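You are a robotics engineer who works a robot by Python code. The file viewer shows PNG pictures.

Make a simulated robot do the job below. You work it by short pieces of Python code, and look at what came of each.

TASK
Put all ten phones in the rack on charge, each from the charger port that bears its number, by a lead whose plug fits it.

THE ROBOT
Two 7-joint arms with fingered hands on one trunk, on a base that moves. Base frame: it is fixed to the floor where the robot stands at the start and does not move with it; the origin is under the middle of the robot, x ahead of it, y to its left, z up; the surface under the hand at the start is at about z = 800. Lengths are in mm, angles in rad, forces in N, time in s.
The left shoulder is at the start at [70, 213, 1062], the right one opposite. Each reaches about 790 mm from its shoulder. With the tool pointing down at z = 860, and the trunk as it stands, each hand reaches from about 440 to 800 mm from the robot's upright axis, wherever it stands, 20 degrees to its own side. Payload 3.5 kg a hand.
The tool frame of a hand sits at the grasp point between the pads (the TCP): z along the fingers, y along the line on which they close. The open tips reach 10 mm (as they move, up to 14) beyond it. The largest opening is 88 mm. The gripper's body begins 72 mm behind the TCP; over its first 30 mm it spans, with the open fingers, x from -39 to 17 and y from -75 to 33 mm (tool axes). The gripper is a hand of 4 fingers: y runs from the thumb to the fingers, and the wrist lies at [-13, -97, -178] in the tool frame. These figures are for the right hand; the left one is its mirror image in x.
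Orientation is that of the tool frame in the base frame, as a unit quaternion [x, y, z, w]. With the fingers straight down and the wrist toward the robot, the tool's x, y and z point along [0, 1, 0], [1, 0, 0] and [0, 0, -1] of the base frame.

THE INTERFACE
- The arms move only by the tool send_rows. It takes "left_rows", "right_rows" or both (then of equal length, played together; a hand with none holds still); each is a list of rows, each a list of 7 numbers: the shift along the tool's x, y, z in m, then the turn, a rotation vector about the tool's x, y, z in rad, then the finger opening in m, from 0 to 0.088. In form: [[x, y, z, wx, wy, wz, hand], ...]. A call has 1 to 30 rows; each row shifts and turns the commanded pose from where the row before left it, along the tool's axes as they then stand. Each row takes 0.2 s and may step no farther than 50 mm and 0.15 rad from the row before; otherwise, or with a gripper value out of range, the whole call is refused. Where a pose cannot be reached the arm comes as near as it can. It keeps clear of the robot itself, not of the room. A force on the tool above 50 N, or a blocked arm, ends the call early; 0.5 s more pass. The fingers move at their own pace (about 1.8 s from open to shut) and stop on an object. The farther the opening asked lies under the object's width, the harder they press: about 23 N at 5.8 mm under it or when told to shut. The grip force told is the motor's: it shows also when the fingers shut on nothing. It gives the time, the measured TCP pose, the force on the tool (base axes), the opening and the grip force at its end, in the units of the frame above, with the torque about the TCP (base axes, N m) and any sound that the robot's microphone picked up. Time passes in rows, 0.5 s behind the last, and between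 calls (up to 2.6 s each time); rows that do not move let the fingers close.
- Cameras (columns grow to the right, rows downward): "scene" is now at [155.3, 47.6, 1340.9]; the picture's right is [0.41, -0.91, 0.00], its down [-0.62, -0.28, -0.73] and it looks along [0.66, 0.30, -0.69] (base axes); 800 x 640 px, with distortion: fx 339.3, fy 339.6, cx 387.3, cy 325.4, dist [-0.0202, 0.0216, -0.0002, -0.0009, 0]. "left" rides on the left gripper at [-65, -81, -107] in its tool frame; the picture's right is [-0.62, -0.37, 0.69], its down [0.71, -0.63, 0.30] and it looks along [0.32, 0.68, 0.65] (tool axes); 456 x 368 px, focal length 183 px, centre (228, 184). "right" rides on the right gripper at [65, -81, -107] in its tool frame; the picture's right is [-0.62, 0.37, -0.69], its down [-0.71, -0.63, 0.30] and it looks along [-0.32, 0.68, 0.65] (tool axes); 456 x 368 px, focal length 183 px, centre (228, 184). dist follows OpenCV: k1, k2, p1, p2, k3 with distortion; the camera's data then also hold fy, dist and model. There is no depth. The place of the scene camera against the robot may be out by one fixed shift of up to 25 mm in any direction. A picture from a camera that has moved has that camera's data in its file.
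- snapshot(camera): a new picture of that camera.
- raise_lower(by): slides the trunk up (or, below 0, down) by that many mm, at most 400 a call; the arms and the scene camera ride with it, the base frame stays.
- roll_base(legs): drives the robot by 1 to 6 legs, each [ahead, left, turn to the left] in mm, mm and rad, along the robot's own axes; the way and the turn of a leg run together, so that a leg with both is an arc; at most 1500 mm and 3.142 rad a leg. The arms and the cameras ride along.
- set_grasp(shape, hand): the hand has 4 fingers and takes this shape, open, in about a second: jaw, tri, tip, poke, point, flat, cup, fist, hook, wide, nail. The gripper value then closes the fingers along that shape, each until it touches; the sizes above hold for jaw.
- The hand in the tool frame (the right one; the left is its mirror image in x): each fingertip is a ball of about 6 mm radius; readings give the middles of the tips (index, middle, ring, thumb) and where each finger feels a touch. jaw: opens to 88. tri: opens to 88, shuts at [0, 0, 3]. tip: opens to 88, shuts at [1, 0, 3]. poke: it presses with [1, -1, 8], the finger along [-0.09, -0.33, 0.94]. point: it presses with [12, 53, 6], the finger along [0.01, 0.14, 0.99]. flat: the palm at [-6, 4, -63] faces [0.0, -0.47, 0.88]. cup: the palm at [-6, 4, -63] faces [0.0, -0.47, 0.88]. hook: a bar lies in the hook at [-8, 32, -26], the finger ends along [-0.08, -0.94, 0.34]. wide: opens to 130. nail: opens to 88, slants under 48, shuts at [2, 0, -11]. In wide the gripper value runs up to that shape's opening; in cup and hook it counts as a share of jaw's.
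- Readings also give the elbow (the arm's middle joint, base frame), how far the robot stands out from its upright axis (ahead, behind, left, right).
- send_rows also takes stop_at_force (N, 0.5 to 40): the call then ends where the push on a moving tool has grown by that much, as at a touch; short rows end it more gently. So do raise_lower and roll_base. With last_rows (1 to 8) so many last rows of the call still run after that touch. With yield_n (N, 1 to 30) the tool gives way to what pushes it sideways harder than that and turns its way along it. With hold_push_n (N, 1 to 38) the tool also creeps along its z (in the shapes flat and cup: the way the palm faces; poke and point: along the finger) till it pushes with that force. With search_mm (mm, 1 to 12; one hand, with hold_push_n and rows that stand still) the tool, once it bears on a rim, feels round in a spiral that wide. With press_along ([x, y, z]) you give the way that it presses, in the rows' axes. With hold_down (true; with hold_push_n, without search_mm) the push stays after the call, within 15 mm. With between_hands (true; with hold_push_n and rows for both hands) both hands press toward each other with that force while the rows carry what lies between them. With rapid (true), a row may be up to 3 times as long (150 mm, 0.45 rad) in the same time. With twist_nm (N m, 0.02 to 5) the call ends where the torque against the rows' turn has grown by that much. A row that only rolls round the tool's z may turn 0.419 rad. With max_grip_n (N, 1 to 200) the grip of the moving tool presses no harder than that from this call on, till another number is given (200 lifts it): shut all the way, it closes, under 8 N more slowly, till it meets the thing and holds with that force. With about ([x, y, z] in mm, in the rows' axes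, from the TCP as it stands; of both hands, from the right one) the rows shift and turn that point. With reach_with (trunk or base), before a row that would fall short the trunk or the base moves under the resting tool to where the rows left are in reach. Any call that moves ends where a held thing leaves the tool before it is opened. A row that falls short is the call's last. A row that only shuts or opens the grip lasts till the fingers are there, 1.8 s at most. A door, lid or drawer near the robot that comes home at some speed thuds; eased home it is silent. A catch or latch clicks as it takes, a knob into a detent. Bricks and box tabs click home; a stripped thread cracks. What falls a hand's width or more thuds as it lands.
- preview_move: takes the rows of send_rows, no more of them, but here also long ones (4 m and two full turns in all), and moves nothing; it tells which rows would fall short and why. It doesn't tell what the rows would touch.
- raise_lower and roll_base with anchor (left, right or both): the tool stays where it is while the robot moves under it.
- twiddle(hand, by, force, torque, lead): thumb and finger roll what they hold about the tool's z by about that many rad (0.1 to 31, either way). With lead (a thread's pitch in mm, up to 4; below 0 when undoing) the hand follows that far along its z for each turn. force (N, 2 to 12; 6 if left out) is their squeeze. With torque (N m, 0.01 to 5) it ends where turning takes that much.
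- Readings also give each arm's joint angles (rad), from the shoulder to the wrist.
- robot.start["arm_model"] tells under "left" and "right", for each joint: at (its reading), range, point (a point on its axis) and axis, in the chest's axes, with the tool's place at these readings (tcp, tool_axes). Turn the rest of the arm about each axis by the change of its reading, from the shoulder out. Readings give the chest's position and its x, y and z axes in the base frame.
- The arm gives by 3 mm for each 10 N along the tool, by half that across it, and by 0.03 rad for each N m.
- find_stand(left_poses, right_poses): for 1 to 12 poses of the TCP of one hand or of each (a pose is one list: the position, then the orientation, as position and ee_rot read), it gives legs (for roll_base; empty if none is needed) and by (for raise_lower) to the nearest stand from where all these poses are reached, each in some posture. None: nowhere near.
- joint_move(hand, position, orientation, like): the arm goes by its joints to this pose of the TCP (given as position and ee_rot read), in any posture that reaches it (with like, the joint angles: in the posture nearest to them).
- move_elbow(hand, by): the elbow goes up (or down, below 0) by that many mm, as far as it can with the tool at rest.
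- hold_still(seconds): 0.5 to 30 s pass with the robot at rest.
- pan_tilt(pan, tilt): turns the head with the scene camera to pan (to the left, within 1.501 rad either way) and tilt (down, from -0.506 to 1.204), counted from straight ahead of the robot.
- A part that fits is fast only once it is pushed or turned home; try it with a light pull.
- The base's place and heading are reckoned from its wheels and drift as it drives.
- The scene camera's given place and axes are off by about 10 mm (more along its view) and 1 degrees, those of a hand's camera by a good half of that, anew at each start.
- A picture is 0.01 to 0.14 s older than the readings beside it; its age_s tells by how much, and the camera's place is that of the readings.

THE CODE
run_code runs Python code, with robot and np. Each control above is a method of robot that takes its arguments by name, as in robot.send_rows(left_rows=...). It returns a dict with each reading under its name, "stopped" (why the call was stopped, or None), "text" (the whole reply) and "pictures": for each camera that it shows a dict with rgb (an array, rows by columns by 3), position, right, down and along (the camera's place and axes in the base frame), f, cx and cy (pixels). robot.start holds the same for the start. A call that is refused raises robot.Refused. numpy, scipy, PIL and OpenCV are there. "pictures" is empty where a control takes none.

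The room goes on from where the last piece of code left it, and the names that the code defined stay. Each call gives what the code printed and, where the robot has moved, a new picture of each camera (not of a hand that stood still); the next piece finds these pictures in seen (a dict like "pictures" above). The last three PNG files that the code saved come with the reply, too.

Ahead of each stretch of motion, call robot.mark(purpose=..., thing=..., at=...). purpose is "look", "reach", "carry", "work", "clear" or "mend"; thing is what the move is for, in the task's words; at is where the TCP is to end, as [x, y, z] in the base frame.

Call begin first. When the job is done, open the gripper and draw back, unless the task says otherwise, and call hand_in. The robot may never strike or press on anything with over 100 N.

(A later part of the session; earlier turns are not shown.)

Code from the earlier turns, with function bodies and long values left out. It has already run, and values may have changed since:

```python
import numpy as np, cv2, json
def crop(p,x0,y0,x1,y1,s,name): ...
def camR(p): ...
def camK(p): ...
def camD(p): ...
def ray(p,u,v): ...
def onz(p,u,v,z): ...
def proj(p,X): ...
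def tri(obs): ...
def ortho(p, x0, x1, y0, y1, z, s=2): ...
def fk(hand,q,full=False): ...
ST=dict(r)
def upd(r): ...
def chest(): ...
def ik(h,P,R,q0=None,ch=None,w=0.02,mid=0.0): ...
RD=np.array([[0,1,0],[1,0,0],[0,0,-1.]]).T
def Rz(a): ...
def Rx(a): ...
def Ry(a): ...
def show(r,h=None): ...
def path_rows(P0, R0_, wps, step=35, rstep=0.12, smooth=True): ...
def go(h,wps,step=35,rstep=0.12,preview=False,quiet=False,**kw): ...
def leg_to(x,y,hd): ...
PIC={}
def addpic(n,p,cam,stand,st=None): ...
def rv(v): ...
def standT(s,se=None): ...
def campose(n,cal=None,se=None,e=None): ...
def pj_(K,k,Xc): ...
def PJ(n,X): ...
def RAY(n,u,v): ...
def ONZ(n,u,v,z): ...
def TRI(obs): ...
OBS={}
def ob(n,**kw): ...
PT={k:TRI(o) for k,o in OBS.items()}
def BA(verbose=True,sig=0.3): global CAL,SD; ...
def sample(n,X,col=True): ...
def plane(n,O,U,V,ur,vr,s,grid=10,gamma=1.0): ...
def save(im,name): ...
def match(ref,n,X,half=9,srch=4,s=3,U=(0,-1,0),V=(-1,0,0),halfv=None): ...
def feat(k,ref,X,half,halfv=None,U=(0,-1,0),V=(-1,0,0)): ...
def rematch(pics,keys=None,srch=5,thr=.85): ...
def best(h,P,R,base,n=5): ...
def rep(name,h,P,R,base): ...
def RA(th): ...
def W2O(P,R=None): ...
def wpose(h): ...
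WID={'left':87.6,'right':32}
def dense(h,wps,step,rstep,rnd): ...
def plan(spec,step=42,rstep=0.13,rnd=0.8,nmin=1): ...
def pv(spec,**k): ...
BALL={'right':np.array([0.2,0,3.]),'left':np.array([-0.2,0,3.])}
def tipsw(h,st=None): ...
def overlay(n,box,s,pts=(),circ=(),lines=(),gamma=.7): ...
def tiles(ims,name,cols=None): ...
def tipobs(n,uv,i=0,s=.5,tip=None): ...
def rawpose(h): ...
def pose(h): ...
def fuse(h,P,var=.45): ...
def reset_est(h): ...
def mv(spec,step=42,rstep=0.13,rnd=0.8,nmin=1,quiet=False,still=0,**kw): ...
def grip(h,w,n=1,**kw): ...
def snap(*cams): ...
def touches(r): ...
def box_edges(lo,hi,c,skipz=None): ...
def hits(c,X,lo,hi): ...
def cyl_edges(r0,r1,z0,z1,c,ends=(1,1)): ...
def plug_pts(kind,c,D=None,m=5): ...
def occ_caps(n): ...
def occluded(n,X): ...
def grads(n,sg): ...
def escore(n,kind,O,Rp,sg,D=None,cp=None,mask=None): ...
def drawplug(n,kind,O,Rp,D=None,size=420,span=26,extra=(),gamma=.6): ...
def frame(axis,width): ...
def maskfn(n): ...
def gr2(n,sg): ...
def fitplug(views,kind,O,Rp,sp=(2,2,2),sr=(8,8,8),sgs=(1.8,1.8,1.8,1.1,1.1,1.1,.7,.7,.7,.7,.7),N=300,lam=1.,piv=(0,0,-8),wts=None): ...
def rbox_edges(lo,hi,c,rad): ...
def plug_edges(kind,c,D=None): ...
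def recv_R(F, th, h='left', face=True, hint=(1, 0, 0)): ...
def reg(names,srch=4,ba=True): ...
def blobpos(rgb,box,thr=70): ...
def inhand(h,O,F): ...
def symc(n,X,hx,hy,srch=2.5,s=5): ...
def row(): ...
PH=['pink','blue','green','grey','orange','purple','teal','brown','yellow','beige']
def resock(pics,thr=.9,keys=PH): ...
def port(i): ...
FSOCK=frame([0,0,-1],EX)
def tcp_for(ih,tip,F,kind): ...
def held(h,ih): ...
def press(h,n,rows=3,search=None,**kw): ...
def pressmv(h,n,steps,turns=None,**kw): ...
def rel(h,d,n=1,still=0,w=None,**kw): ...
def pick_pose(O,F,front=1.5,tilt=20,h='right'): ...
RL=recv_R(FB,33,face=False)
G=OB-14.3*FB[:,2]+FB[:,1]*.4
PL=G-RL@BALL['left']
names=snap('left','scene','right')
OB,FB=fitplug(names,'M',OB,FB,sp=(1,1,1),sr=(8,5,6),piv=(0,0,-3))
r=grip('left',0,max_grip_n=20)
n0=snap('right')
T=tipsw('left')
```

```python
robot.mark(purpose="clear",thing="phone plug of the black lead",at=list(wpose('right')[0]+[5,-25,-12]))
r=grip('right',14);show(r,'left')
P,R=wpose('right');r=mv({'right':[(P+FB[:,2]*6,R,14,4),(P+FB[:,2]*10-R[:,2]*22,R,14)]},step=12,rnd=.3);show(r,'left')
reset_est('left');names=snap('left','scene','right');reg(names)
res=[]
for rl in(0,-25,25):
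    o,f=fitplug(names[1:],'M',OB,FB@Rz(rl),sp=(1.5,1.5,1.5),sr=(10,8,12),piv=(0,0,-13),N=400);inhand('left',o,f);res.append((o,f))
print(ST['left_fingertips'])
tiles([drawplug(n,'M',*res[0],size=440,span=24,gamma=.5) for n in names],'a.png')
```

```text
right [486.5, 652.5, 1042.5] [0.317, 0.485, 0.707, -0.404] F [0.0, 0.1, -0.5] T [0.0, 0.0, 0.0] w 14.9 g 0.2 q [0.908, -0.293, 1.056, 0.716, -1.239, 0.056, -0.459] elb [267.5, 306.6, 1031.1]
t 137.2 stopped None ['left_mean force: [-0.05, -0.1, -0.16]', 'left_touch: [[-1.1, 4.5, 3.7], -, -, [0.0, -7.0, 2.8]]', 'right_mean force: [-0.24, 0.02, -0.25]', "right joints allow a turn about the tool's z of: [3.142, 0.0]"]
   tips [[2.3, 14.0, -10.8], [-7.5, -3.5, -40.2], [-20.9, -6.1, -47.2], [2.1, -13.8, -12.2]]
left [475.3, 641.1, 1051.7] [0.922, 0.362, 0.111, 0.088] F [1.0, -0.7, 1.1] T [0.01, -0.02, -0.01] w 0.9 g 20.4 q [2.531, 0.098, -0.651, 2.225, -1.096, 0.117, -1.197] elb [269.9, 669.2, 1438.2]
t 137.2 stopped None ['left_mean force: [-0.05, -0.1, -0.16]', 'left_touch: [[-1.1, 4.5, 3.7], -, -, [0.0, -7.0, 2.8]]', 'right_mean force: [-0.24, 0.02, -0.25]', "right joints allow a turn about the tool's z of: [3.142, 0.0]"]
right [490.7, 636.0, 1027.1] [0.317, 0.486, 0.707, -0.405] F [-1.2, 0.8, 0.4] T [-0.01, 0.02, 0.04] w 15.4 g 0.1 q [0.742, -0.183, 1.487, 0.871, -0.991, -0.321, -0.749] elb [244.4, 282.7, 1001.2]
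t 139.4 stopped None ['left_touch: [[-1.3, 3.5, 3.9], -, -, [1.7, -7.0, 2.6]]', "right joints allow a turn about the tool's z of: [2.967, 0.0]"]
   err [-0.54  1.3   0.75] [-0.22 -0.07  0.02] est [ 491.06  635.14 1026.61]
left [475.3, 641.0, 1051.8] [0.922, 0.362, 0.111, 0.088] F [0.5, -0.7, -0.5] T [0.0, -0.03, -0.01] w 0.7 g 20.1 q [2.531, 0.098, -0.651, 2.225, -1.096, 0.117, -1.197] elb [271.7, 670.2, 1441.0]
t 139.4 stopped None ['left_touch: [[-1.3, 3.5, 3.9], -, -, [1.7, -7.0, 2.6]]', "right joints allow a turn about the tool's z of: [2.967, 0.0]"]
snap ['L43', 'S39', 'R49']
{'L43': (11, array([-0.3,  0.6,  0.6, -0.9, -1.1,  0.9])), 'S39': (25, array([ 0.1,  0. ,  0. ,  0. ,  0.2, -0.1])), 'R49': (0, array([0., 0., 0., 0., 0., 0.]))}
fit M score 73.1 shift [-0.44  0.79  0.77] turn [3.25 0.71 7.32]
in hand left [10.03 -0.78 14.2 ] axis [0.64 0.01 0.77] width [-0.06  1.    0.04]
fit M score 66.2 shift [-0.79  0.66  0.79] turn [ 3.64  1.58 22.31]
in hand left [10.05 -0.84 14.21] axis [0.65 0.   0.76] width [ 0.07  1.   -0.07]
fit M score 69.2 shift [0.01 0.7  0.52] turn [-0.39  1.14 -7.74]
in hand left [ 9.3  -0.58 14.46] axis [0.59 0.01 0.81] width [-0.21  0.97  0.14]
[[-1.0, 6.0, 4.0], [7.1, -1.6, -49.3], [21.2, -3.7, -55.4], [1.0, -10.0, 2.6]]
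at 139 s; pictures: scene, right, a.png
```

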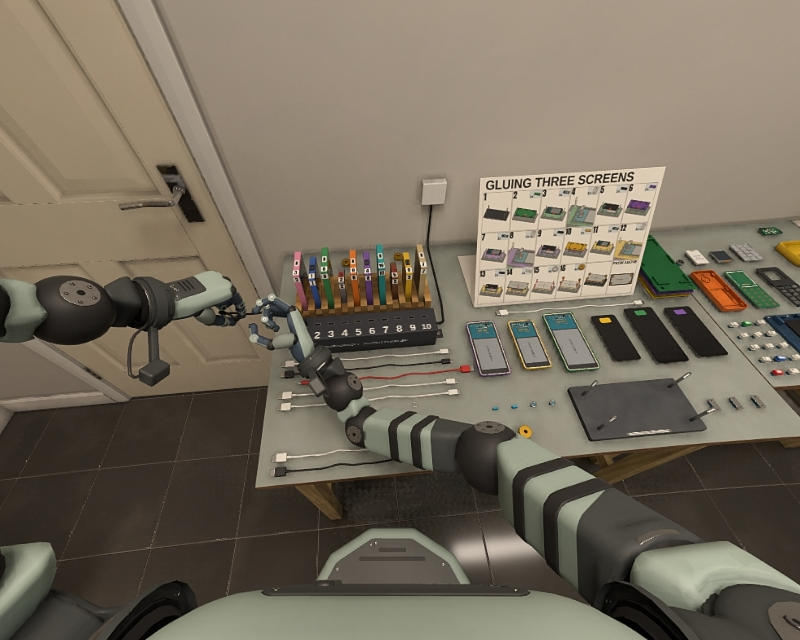

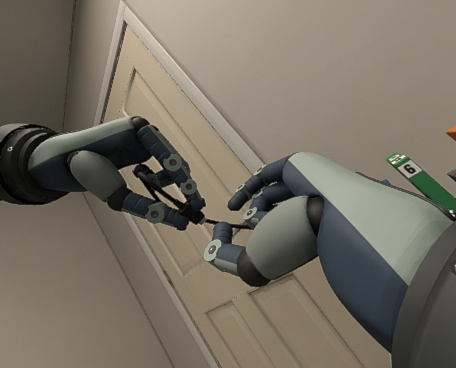

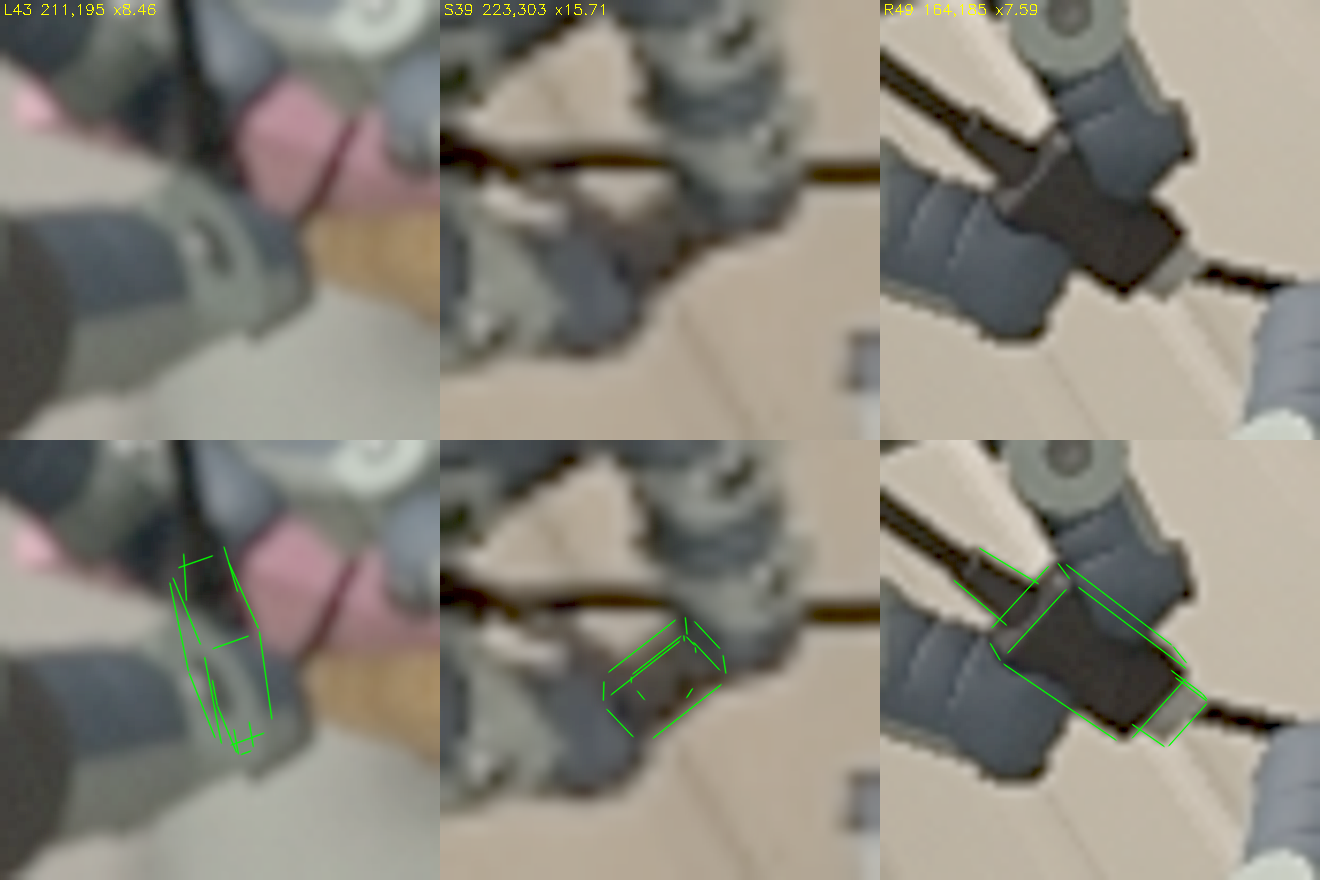

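```python
resock(['L21','L22','L23','L27','L28','L29','R25','R26','R31','R32','S19','S24'],thr=.85);BA(False)
for k in PH[:4]: print(k,PT[k],SD[k],len(OBS[k]))
def sock(k):
    S=np.array([PT[q] for q in PH]);w=np.array([1/SD[q][0]**2 for q in PH]);A=np.c_[np.ones(10),np.arange(10)]*np.sqrt(w)[:,None]
    c=np.linalg.lstsq(A,S[:,:2]*np.sqrt(w)[:,None],rcond=None)[0];return np.r_[c[0]+c[1]*PH.index(k),PT[k][2]]
print(np.array([sock(k)-PT[k] for k in PH]).T)
IH=(np.array([10,-1.2,14.2]),frame([.64,0,.77],[-.06,1,.04]))
Pb,Rb=tcp_for(IH,sock('blue')+[0,0,22],FSOCK,'M');print(Pb,Rb)
spec={'left':[((590,660,1060),Rz(-20)@Rx(-30)@RD,0),(Pb+[0,25,35],Rb,0),(Pb,Rb,0,20)],'right':[((485,540,1015),Rz(0)@Rx(90)@RD,22),((560,440,1020),Rz(-25)@Rx(80)@RD,22)]}
pv(spec)
robot.mark(purpose="carry",thing="phone plug of the black lead to phone 1",at=list(Pb-[0,0,28]))
r=mv(spec,step=32);names=snap('left','scene','right');reg(names)
O,F=held('left',IH);O2,F2=fitplug(names,'M',O,F,sp=(1,1.2,1.2),sr=(6,4,5),piv=(0,0,-13));inhand('left',O2,F2)
print('tip',O2+F2[:,2]*5.6-sock('blue'),F2.T,ST['left_fingertips'])
tiles([drawplug(n,'M',O2,F2,size=460,span=40,extra=[(sock('blue'),.5)]) for n in names],'a.png')
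```

```text
pink [685.7  586.09 963.87] [0.61 0.33 0.47] 16
blue [687.58 556.54 947.02] [3.86 1.46 3.2 ] 2
green [686.9  526.25 969.96] [0.57 0.3  0.44] 16
grey [688.62 496.45 919.77] [1.3  0.51 1.28] 2
[[-0.   -1.16  0.23 -0.78 -0.07  0.02  0.1  -1.45  0.34  0.03]
 [ 0.07 -0.34 -0.01 -0.19 -0.03  0.09  0.08 -0.89  0.01  0.12]
 [ 0.    0.    0.    0.    0.    0.    0.    0.    0.    0.  ]]
[687.48 557.69 991.94] [[-0.07  1.    0.06]
 [ 0.77  0.1  -0.64]
 [-0.64  0.   -0.77]]
14 rows: ['every row is in reach']
left [690.1, 559.4, 993.5] [0.634, 0.695, -0.225, 0.254] F [0.3, 0.3, 0.7] T [0.0, -0.01, 0.0] w 3.2 g 20.0 q [2.014, 0.204, -0.084, 1.255, -0.565, 0.007, 0.403] elb [359.8, 678.8, 1310.3]
t 143.2 stopped stopped in row 14 (left hand): the held thing left the tool; the commanded pose is now the measured one ["left joints allow a turn about the tool's z of: [0.698, -1.571]", "right joints allow a turn about the tool's z of: [4.363, -3.491]", 'stopped in row 14 (left hand): the held thing left the tool; the commanded pose is now the measured one']
   err [2.62 1.71 1.56] [ 0.12 -0.53 -0.02] est [690.1 559.4 993.5]
right [560.8, 439.1, 1024.1] [0.644, 0.416, 0.541, -0.347] F [0.3, 0.4, 0.1] T [-0.02, 0.03, 0.01] w 21.6 g 0.0 q [1.103, 0.581, 1.471, 1.85, -0.45, 0.656, -0.604] elb [271.8, 56.7, 1095.0]
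t 143.2 stopped stopped in row 14 (left hand): the held thing left the tool; the commanded pose is now the measured one ["left joints allow a turn about the tool's z of: [0.698, -1.571]", "right joints allow a turn about the tool's z of: [4.363, -3.491]", 'stopped in row 14 (left hand): the held thing left the tool; the commanded pose is now the measured one']
   err [ 0.8 -0.9  4.1] [-0.12 -0.14  0.57] est [ 560.8  439.1 1024.1]
snap ['L44', 'S40', 'R50']
{'L44': (1, array([ 0.1,  0.2, -0.2, -0.4,  0.2,  0. ])), 'S40': (24, array([-0.1,  0. , -0. ,  0.1,  0.1, -0.1])), 'R50': (8, array([ 0.1, -0.3,  0.7,  0.9,  0.2, -0.3]))}
fit M score 28.6 shift [-0.27 -0.23 -0.03] turn [ 0.55 -0.09 -1.45]
in hand left [10.27 -1.47 13.93] axis [ 0.65 -0.    0.76] width [-0.03  1.    0.03]
tip [ 1.72  1.88 23.79] [[ 1.    0.05  0.01]
 [ 0.05 -1.   -0.01]
 [ 0.01  0.01 -1.  ]] [[-4.7, -17.1, -7.0], [7.1, 0.3, -48.9], [21.2, -3.7, -55.4], [2.5, 10.0, -5.1]]
at 144 s; pictures: scene, right, left, a.png
```

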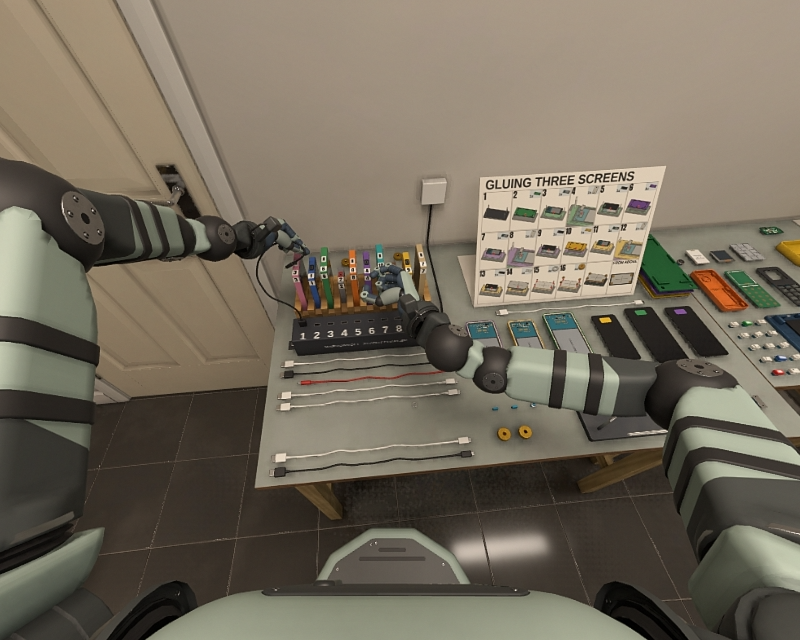

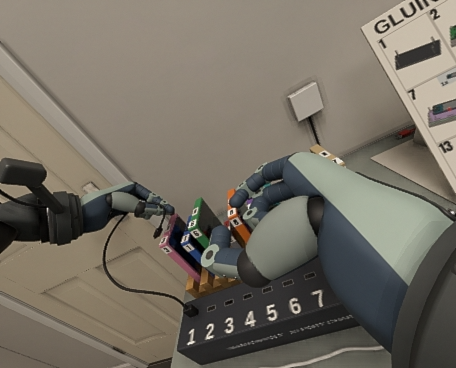

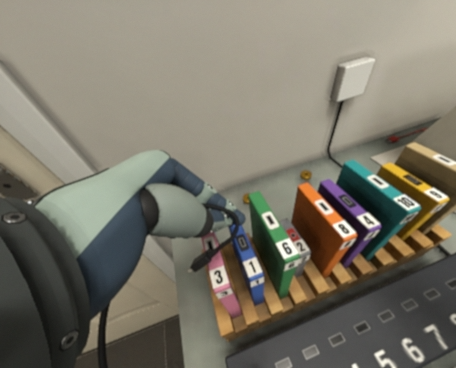

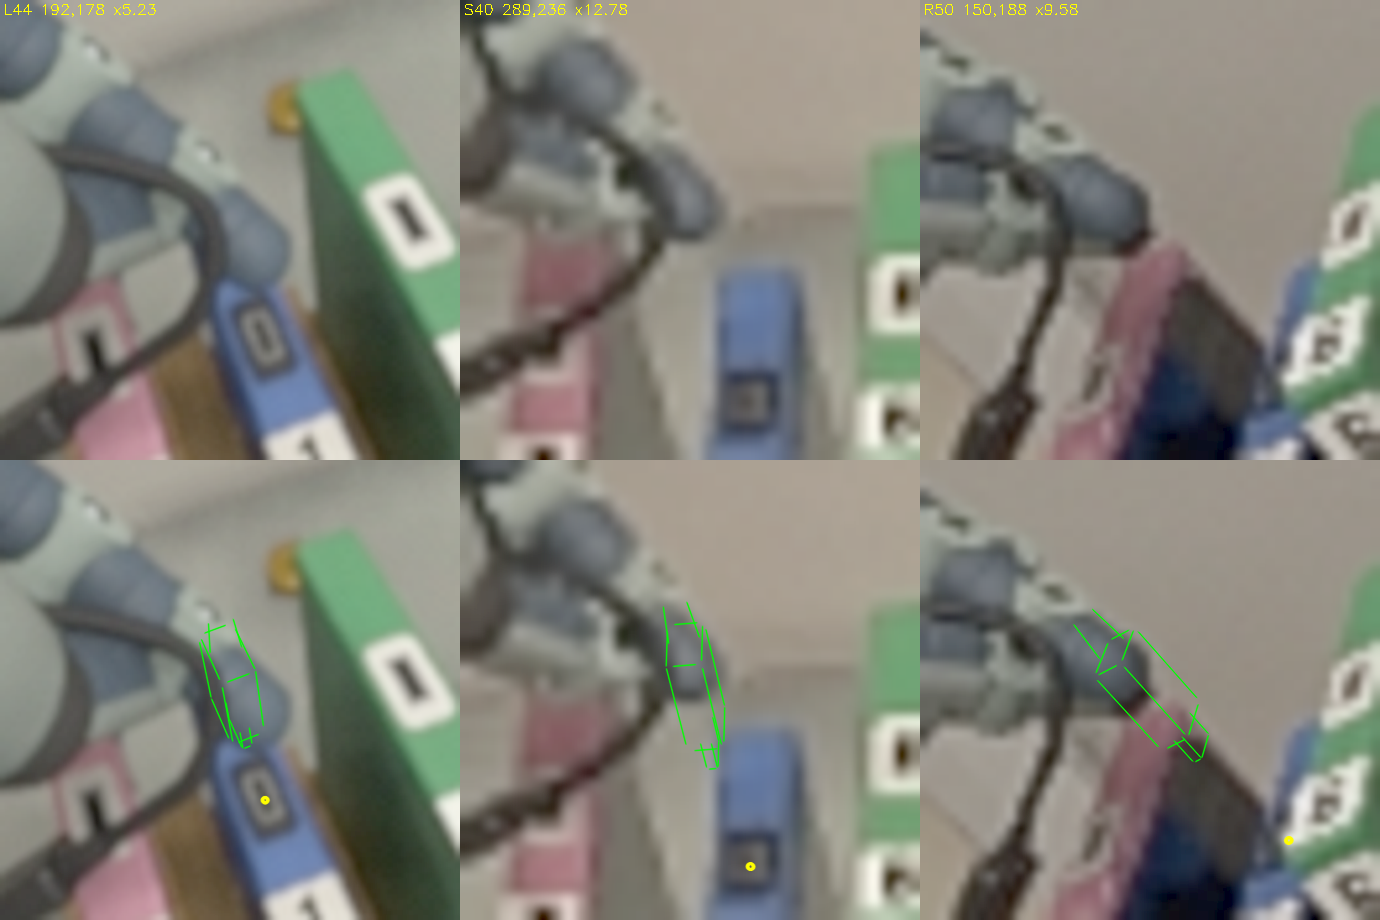

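```python
names=snap('left','scene','right');reg(names)
save(overlay(names[0],(90,140,290,368),5.5,gamma=.6),'a.png')
save(overlay(names[2],(70,170,220,330),8,gamma=.6),'b.png')
tiles([overlay(names[1],(235,205,335,335),7,gamma=.6),overlay(names[0],(366,100,456,170),7,gamma=.6)],'c.png')
print(ONZ(names[0],393,138,804),ONZ(names[2],404,134,804))
```

```text
snap ['L45', 'S41', 'R51']
{'L45': (1, array([ 0.1,  0.2, -0.2, -0.3,  0.2,  0. ])), 'S41': (24, array([-0. ,  0. ,  0. ,  0.1,  0. , -0.2])), 'R51': (8, array([ 0.1, -0.3,  0.6,  0.8,  0.1, -0.4]))}
[892.48  76.54 804.  ] [885.71  85.4  804.  ]
at 146 s; pictures: a.png, b.png, c.png
```

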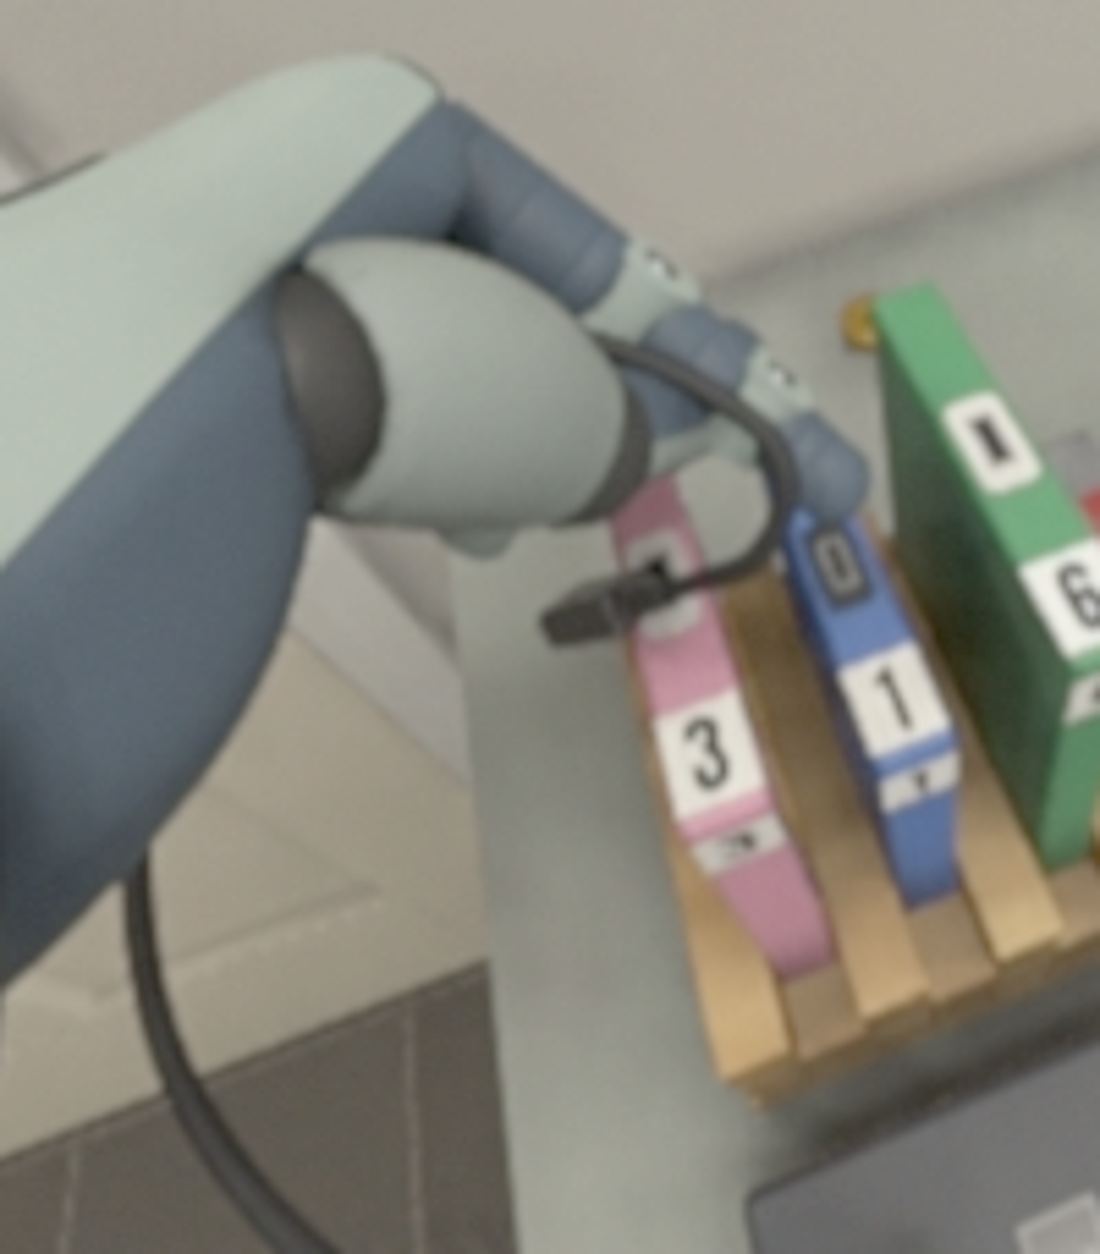

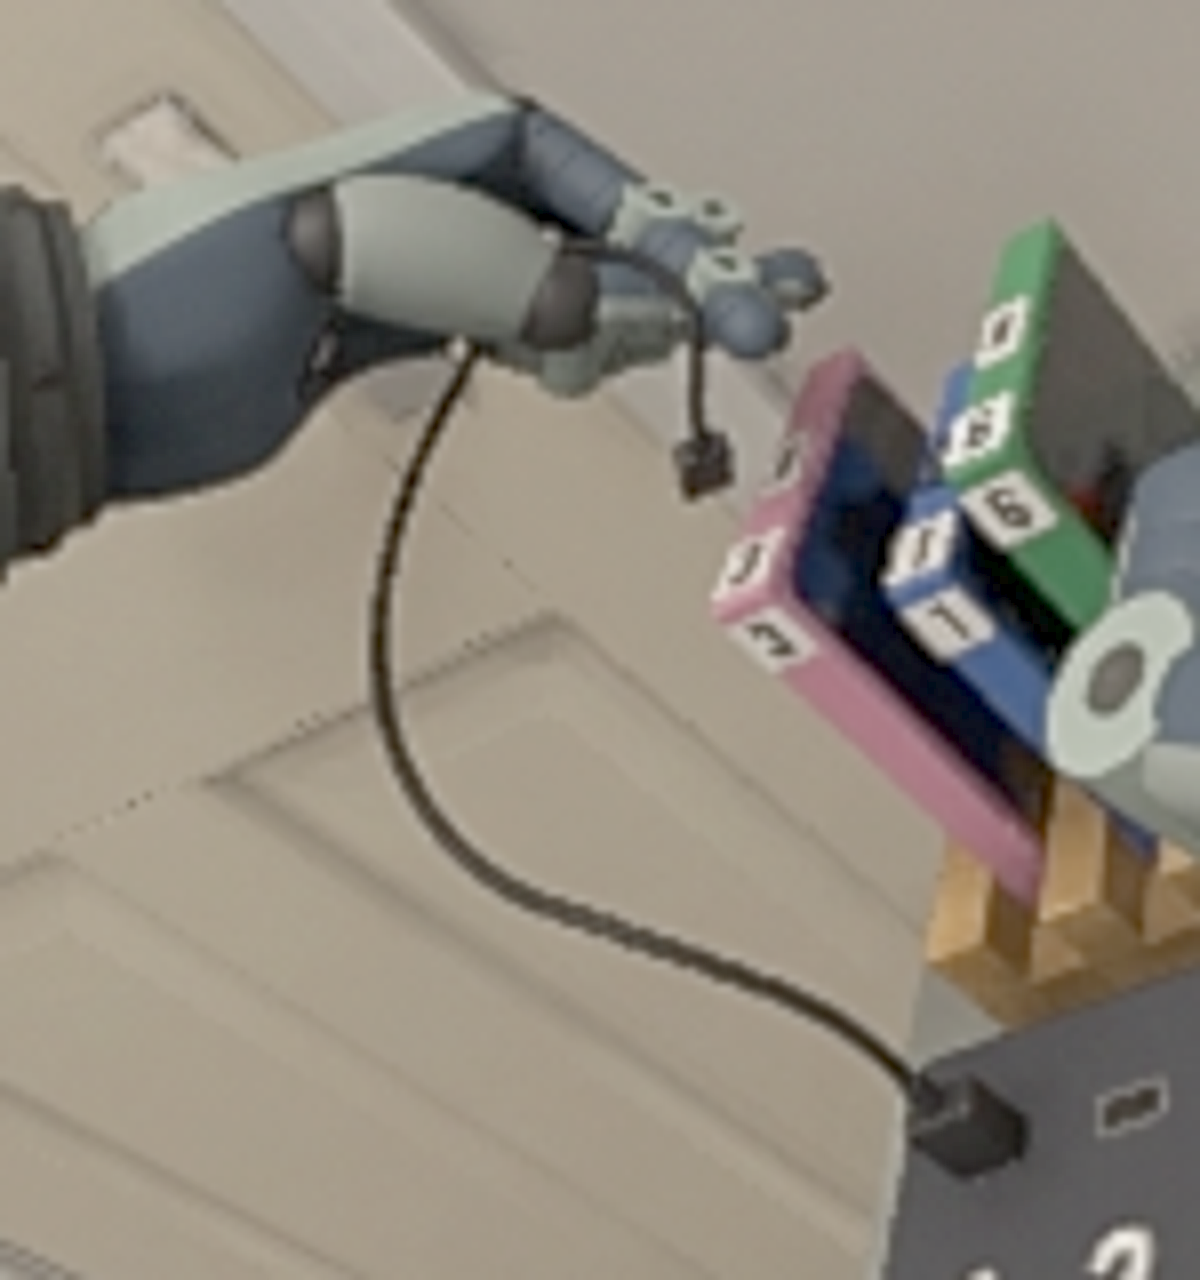

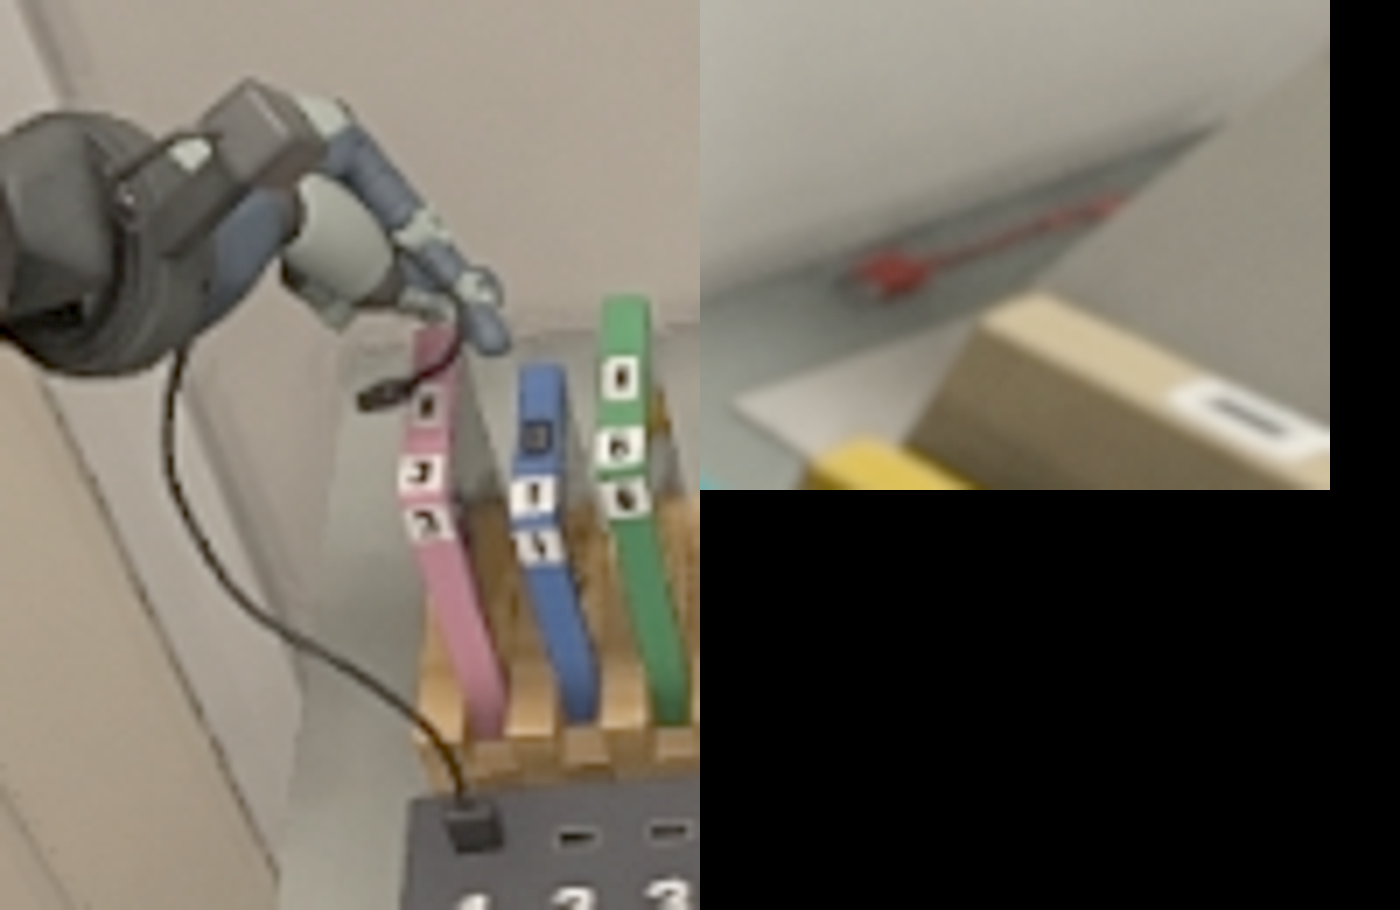

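```python
import inspect
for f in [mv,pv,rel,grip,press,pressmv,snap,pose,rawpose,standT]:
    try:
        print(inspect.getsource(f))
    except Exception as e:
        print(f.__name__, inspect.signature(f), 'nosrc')
n=snap('scene','left','right')
tiles([PIC[n[0]]['p']['rgb']],'a.png');tiles([overlay(n[1],(0,0,456,368),2),overlay(n[2],(0,0,456,368),2)],'b.png')
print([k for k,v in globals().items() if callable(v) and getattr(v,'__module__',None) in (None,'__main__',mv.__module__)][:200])
```

```text
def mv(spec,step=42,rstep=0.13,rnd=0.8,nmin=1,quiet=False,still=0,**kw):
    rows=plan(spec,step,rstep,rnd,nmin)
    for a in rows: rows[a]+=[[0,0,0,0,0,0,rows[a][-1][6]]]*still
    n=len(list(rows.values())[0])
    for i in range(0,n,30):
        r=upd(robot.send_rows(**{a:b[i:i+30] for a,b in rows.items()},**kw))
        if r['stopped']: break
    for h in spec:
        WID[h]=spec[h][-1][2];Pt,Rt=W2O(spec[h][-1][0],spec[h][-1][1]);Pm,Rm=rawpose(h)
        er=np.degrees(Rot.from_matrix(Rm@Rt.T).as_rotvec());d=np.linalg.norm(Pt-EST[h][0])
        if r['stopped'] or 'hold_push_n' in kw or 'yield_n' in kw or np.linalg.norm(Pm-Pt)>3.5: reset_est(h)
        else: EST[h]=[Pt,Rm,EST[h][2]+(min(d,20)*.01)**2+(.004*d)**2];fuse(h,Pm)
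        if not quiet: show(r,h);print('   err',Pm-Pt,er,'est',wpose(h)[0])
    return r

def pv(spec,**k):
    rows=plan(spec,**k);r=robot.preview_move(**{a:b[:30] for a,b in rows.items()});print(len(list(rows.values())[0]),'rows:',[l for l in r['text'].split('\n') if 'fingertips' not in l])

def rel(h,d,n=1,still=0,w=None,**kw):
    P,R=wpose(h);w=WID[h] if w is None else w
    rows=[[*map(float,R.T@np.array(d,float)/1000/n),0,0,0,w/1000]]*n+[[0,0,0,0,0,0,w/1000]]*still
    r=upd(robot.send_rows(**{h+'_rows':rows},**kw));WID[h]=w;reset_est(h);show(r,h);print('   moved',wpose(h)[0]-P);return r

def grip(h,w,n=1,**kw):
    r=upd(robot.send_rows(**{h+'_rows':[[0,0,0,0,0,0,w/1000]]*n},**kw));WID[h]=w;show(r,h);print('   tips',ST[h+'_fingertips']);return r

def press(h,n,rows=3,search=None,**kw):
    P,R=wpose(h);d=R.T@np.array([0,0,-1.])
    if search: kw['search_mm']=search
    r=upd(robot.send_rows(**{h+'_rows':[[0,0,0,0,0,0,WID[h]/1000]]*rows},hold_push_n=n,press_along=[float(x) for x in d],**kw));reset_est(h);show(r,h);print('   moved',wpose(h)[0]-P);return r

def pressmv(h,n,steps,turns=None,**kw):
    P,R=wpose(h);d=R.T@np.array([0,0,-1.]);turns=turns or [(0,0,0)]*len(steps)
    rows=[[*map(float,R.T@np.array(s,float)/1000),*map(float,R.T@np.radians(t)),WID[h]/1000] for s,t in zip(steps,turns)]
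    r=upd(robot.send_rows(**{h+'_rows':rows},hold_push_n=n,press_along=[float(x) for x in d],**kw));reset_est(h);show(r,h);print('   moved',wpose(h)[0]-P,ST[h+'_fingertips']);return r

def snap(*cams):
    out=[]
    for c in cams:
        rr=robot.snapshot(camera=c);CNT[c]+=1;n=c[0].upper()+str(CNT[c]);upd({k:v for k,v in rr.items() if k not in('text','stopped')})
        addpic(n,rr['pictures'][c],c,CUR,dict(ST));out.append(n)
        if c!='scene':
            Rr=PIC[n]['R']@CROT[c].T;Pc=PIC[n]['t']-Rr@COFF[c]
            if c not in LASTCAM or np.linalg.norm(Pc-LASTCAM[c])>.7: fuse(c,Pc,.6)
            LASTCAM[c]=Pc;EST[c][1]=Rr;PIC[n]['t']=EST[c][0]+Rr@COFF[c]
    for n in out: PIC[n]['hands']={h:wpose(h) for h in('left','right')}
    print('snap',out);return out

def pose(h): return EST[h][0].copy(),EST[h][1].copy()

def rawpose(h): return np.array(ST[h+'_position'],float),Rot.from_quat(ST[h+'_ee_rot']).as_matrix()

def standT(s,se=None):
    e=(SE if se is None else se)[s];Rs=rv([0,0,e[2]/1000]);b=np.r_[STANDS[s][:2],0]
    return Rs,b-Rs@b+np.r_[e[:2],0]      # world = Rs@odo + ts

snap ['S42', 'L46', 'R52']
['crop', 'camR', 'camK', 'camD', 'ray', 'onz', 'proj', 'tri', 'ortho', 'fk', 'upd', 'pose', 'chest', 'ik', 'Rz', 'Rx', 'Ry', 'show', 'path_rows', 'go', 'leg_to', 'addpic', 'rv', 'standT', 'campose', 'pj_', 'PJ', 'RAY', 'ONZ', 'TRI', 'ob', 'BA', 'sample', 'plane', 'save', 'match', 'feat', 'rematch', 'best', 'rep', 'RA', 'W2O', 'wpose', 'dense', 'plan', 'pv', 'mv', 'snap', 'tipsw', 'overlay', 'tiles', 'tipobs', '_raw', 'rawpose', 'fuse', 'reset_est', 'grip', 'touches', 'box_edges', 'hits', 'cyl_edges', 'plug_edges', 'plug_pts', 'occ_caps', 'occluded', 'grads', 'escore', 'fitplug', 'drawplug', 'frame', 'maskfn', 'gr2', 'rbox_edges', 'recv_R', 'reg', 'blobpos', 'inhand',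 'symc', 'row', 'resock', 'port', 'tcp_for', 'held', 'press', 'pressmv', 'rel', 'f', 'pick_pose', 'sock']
at 146 s; pictures: a.png, b.png
```

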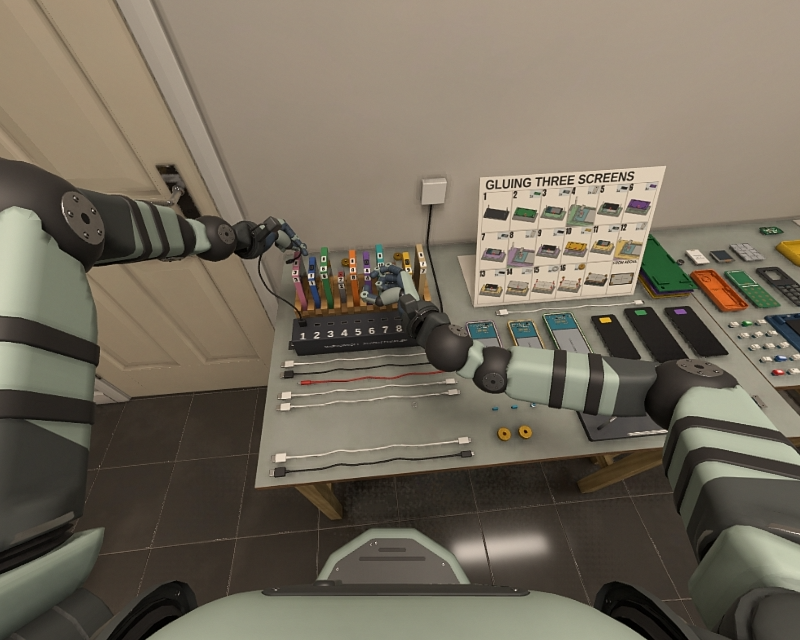

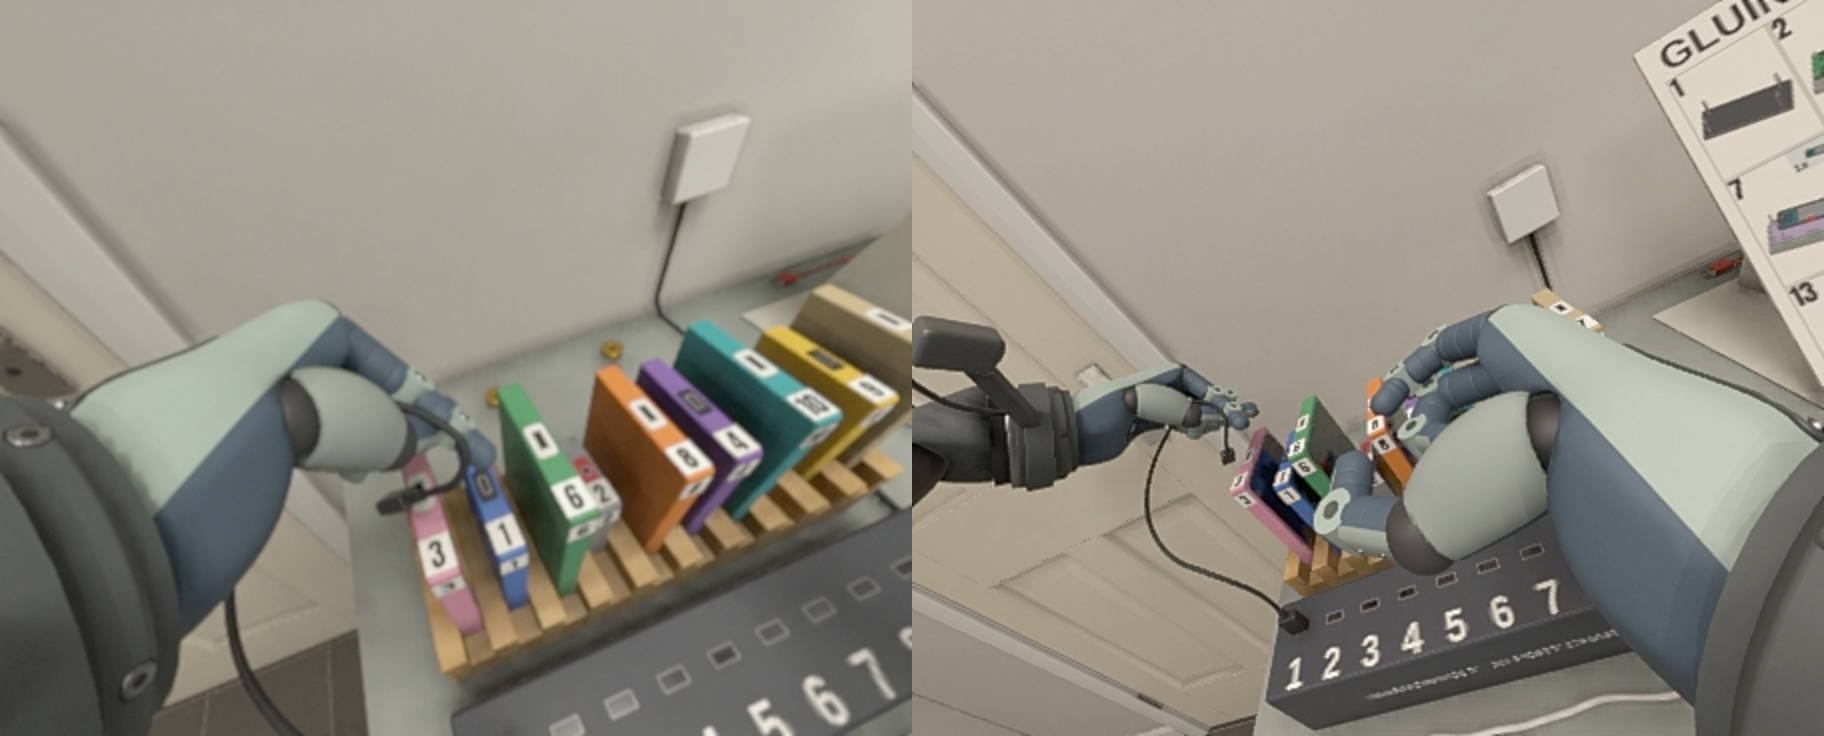

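```python
reg(['S42','L46','R52'])
tiles([overlay('L46',(130,140,290,300),4),overlay('R52',(90,160,210,280),5.33),overlay('S42',(240,200,340,300),6.4)],'a.png')
print(wpose('left'),wpose('right'));print(tipsw('left'));print(ST['left_fingertips'])
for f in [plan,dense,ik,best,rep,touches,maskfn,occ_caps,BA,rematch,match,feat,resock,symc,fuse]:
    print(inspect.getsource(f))
```

```text
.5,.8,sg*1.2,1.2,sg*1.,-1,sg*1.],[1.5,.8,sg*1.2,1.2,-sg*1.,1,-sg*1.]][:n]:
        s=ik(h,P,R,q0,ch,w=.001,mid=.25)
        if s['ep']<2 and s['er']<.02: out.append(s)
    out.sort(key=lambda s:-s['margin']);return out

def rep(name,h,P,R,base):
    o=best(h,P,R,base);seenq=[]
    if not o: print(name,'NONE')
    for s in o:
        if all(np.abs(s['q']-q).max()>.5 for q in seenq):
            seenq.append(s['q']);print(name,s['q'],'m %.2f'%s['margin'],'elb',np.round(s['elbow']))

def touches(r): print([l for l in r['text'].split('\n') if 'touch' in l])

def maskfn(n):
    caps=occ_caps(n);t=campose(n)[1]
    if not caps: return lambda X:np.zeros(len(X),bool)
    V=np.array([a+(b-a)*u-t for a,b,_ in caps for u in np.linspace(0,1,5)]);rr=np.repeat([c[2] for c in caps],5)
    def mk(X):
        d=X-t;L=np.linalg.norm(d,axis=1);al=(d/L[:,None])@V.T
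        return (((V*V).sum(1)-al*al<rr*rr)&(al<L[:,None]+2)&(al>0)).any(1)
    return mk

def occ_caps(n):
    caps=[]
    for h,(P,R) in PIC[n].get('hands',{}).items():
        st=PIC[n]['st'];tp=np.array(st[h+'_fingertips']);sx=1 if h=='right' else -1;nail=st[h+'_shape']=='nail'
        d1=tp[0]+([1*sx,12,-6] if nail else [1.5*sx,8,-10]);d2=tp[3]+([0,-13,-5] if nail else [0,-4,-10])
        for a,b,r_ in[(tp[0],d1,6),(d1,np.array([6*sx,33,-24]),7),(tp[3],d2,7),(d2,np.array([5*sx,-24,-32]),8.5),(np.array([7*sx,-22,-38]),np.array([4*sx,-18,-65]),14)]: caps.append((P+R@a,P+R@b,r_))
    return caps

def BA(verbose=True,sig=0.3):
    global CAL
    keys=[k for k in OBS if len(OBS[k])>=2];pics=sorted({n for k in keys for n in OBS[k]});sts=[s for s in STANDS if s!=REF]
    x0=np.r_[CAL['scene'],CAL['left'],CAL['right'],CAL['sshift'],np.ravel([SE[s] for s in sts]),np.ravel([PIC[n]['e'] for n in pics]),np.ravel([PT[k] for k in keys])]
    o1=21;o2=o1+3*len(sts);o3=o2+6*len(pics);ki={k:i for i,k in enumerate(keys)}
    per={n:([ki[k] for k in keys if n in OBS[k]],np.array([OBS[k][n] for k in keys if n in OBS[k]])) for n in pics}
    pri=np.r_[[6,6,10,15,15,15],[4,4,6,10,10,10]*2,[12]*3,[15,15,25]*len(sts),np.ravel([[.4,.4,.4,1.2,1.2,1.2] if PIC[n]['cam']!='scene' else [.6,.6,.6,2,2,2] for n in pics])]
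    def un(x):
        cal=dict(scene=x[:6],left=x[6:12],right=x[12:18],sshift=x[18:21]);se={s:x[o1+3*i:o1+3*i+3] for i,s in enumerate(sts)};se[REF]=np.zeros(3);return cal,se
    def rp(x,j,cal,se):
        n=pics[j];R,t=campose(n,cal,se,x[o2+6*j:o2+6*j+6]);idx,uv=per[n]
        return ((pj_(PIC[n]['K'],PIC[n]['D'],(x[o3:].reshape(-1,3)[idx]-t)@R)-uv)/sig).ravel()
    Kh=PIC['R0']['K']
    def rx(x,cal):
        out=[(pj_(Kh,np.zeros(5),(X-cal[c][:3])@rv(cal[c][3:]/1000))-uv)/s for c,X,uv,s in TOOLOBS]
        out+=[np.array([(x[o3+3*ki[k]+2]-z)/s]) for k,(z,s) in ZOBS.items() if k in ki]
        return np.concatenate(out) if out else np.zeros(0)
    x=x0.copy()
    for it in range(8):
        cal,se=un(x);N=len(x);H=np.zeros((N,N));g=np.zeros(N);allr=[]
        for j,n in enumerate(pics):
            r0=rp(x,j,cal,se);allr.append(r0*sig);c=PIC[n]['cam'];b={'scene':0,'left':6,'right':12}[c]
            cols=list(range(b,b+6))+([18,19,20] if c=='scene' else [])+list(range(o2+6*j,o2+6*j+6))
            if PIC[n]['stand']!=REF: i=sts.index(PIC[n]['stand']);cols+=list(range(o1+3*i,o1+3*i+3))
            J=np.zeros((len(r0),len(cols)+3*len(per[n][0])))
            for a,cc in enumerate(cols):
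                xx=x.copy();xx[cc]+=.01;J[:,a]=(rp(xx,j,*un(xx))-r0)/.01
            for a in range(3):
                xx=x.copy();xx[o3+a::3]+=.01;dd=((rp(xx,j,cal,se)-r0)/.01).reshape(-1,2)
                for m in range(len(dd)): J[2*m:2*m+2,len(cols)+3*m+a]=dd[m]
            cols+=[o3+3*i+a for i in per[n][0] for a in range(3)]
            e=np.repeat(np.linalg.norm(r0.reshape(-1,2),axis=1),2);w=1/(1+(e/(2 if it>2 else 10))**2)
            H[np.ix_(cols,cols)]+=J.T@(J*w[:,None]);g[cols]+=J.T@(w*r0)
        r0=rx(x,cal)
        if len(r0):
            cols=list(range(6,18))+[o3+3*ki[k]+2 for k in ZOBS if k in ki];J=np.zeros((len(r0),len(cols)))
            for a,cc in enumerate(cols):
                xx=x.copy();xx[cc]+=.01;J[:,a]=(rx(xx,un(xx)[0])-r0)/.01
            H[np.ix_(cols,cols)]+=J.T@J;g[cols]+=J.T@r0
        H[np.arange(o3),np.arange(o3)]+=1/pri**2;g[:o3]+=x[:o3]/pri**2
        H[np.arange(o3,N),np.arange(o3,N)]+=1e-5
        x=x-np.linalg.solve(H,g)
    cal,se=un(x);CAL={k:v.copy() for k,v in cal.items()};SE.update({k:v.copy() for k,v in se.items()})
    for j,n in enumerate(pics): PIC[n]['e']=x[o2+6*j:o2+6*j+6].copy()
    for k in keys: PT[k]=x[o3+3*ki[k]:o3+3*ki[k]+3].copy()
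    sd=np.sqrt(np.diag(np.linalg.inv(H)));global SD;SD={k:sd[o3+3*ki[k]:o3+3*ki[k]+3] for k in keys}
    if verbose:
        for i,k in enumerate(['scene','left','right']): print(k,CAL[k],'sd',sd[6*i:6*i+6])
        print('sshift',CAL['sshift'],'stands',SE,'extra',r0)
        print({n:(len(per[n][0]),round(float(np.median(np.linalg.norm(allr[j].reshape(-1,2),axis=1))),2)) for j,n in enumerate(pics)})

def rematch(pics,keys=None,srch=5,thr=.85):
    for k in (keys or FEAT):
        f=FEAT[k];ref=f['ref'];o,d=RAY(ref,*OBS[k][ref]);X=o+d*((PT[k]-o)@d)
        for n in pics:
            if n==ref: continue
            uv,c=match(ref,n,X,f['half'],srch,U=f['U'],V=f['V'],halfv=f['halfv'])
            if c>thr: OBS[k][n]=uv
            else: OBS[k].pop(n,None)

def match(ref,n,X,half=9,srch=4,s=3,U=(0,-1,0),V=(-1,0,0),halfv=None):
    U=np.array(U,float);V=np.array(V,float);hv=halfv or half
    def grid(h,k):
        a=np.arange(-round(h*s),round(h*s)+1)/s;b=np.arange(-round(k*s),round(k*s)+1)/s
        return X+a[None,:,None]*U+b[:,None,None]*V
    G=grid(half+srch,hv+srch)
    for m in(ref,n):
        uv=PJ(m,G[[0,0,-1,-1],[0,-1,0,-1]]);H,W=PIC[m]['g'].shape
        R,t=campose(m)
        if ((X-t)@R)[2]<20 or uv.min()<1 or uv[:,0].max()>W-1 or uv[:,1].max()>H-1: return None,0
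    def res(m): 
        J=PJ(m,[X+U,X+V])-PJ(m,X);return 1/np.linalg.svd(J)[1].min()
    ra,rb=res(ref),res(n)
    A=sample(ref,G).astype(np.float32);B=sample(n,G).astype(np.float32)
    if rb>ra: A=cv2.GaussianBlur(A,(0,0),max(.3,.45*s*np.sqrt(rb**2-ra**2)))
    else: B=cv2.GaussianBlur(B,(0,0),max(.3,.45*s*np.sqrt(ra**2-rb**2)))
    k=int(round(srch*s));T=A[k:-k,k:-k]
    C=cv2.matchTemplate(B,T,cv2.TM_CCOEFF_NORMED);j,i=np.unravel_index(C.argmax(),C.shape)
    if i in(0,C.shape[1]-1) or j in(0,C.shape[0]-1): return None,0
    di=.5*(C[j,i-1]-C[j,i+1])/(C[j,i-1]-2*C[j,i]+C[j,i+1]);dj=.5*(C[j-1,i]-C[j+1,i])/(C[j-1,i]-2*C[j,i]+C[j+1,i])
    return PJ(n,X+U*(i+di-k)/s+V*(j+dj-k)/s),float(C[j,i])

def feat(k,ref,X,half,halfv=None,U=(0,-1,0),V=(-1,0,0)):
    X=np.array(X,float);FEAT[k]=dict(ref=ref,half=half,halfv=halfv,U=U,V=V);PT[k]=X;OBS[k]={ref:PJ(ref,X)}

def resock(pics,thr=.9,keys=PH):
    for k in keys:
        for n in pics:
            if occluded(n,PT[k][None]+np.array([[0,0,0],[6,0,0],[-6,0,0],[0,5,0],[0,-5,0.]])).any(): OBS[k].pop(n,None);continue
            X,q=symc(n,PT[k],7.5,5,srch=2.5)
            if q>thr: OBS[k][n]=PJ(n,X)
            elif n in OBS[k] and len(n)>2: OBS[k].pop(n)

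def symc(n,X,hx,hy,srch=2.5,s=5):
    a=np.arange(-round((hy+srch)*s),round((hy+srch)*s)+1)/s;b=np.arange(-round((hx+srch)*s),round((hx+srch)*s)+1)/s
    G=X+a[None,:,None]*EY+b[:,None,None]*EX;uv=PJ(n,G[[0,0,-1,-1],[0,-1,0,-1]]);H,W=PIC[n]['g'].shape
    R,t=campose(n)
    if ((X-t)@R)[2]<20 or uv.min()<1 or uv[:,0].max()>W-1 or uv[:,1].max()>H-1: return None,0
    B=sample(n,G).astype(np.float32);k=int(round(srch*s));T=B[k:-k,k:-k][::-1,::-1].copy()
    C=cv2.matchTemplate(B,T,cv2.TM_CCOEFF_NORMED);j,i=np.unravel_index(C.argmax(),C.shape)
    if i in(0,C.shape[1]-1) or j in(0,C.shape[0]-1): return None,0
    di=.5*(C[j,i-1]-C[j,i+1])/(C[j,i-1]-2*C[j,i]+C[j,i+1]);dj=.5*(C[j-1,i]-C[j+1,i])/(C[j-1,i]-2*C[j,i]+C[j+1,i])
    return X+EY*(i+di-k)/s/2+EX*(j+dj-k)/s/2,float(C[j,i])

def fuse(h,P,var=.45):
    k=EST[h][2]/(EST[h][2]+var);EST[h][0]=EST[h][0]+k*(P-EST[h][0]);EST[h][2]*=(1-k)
at 146 s; pictures: a.png
```

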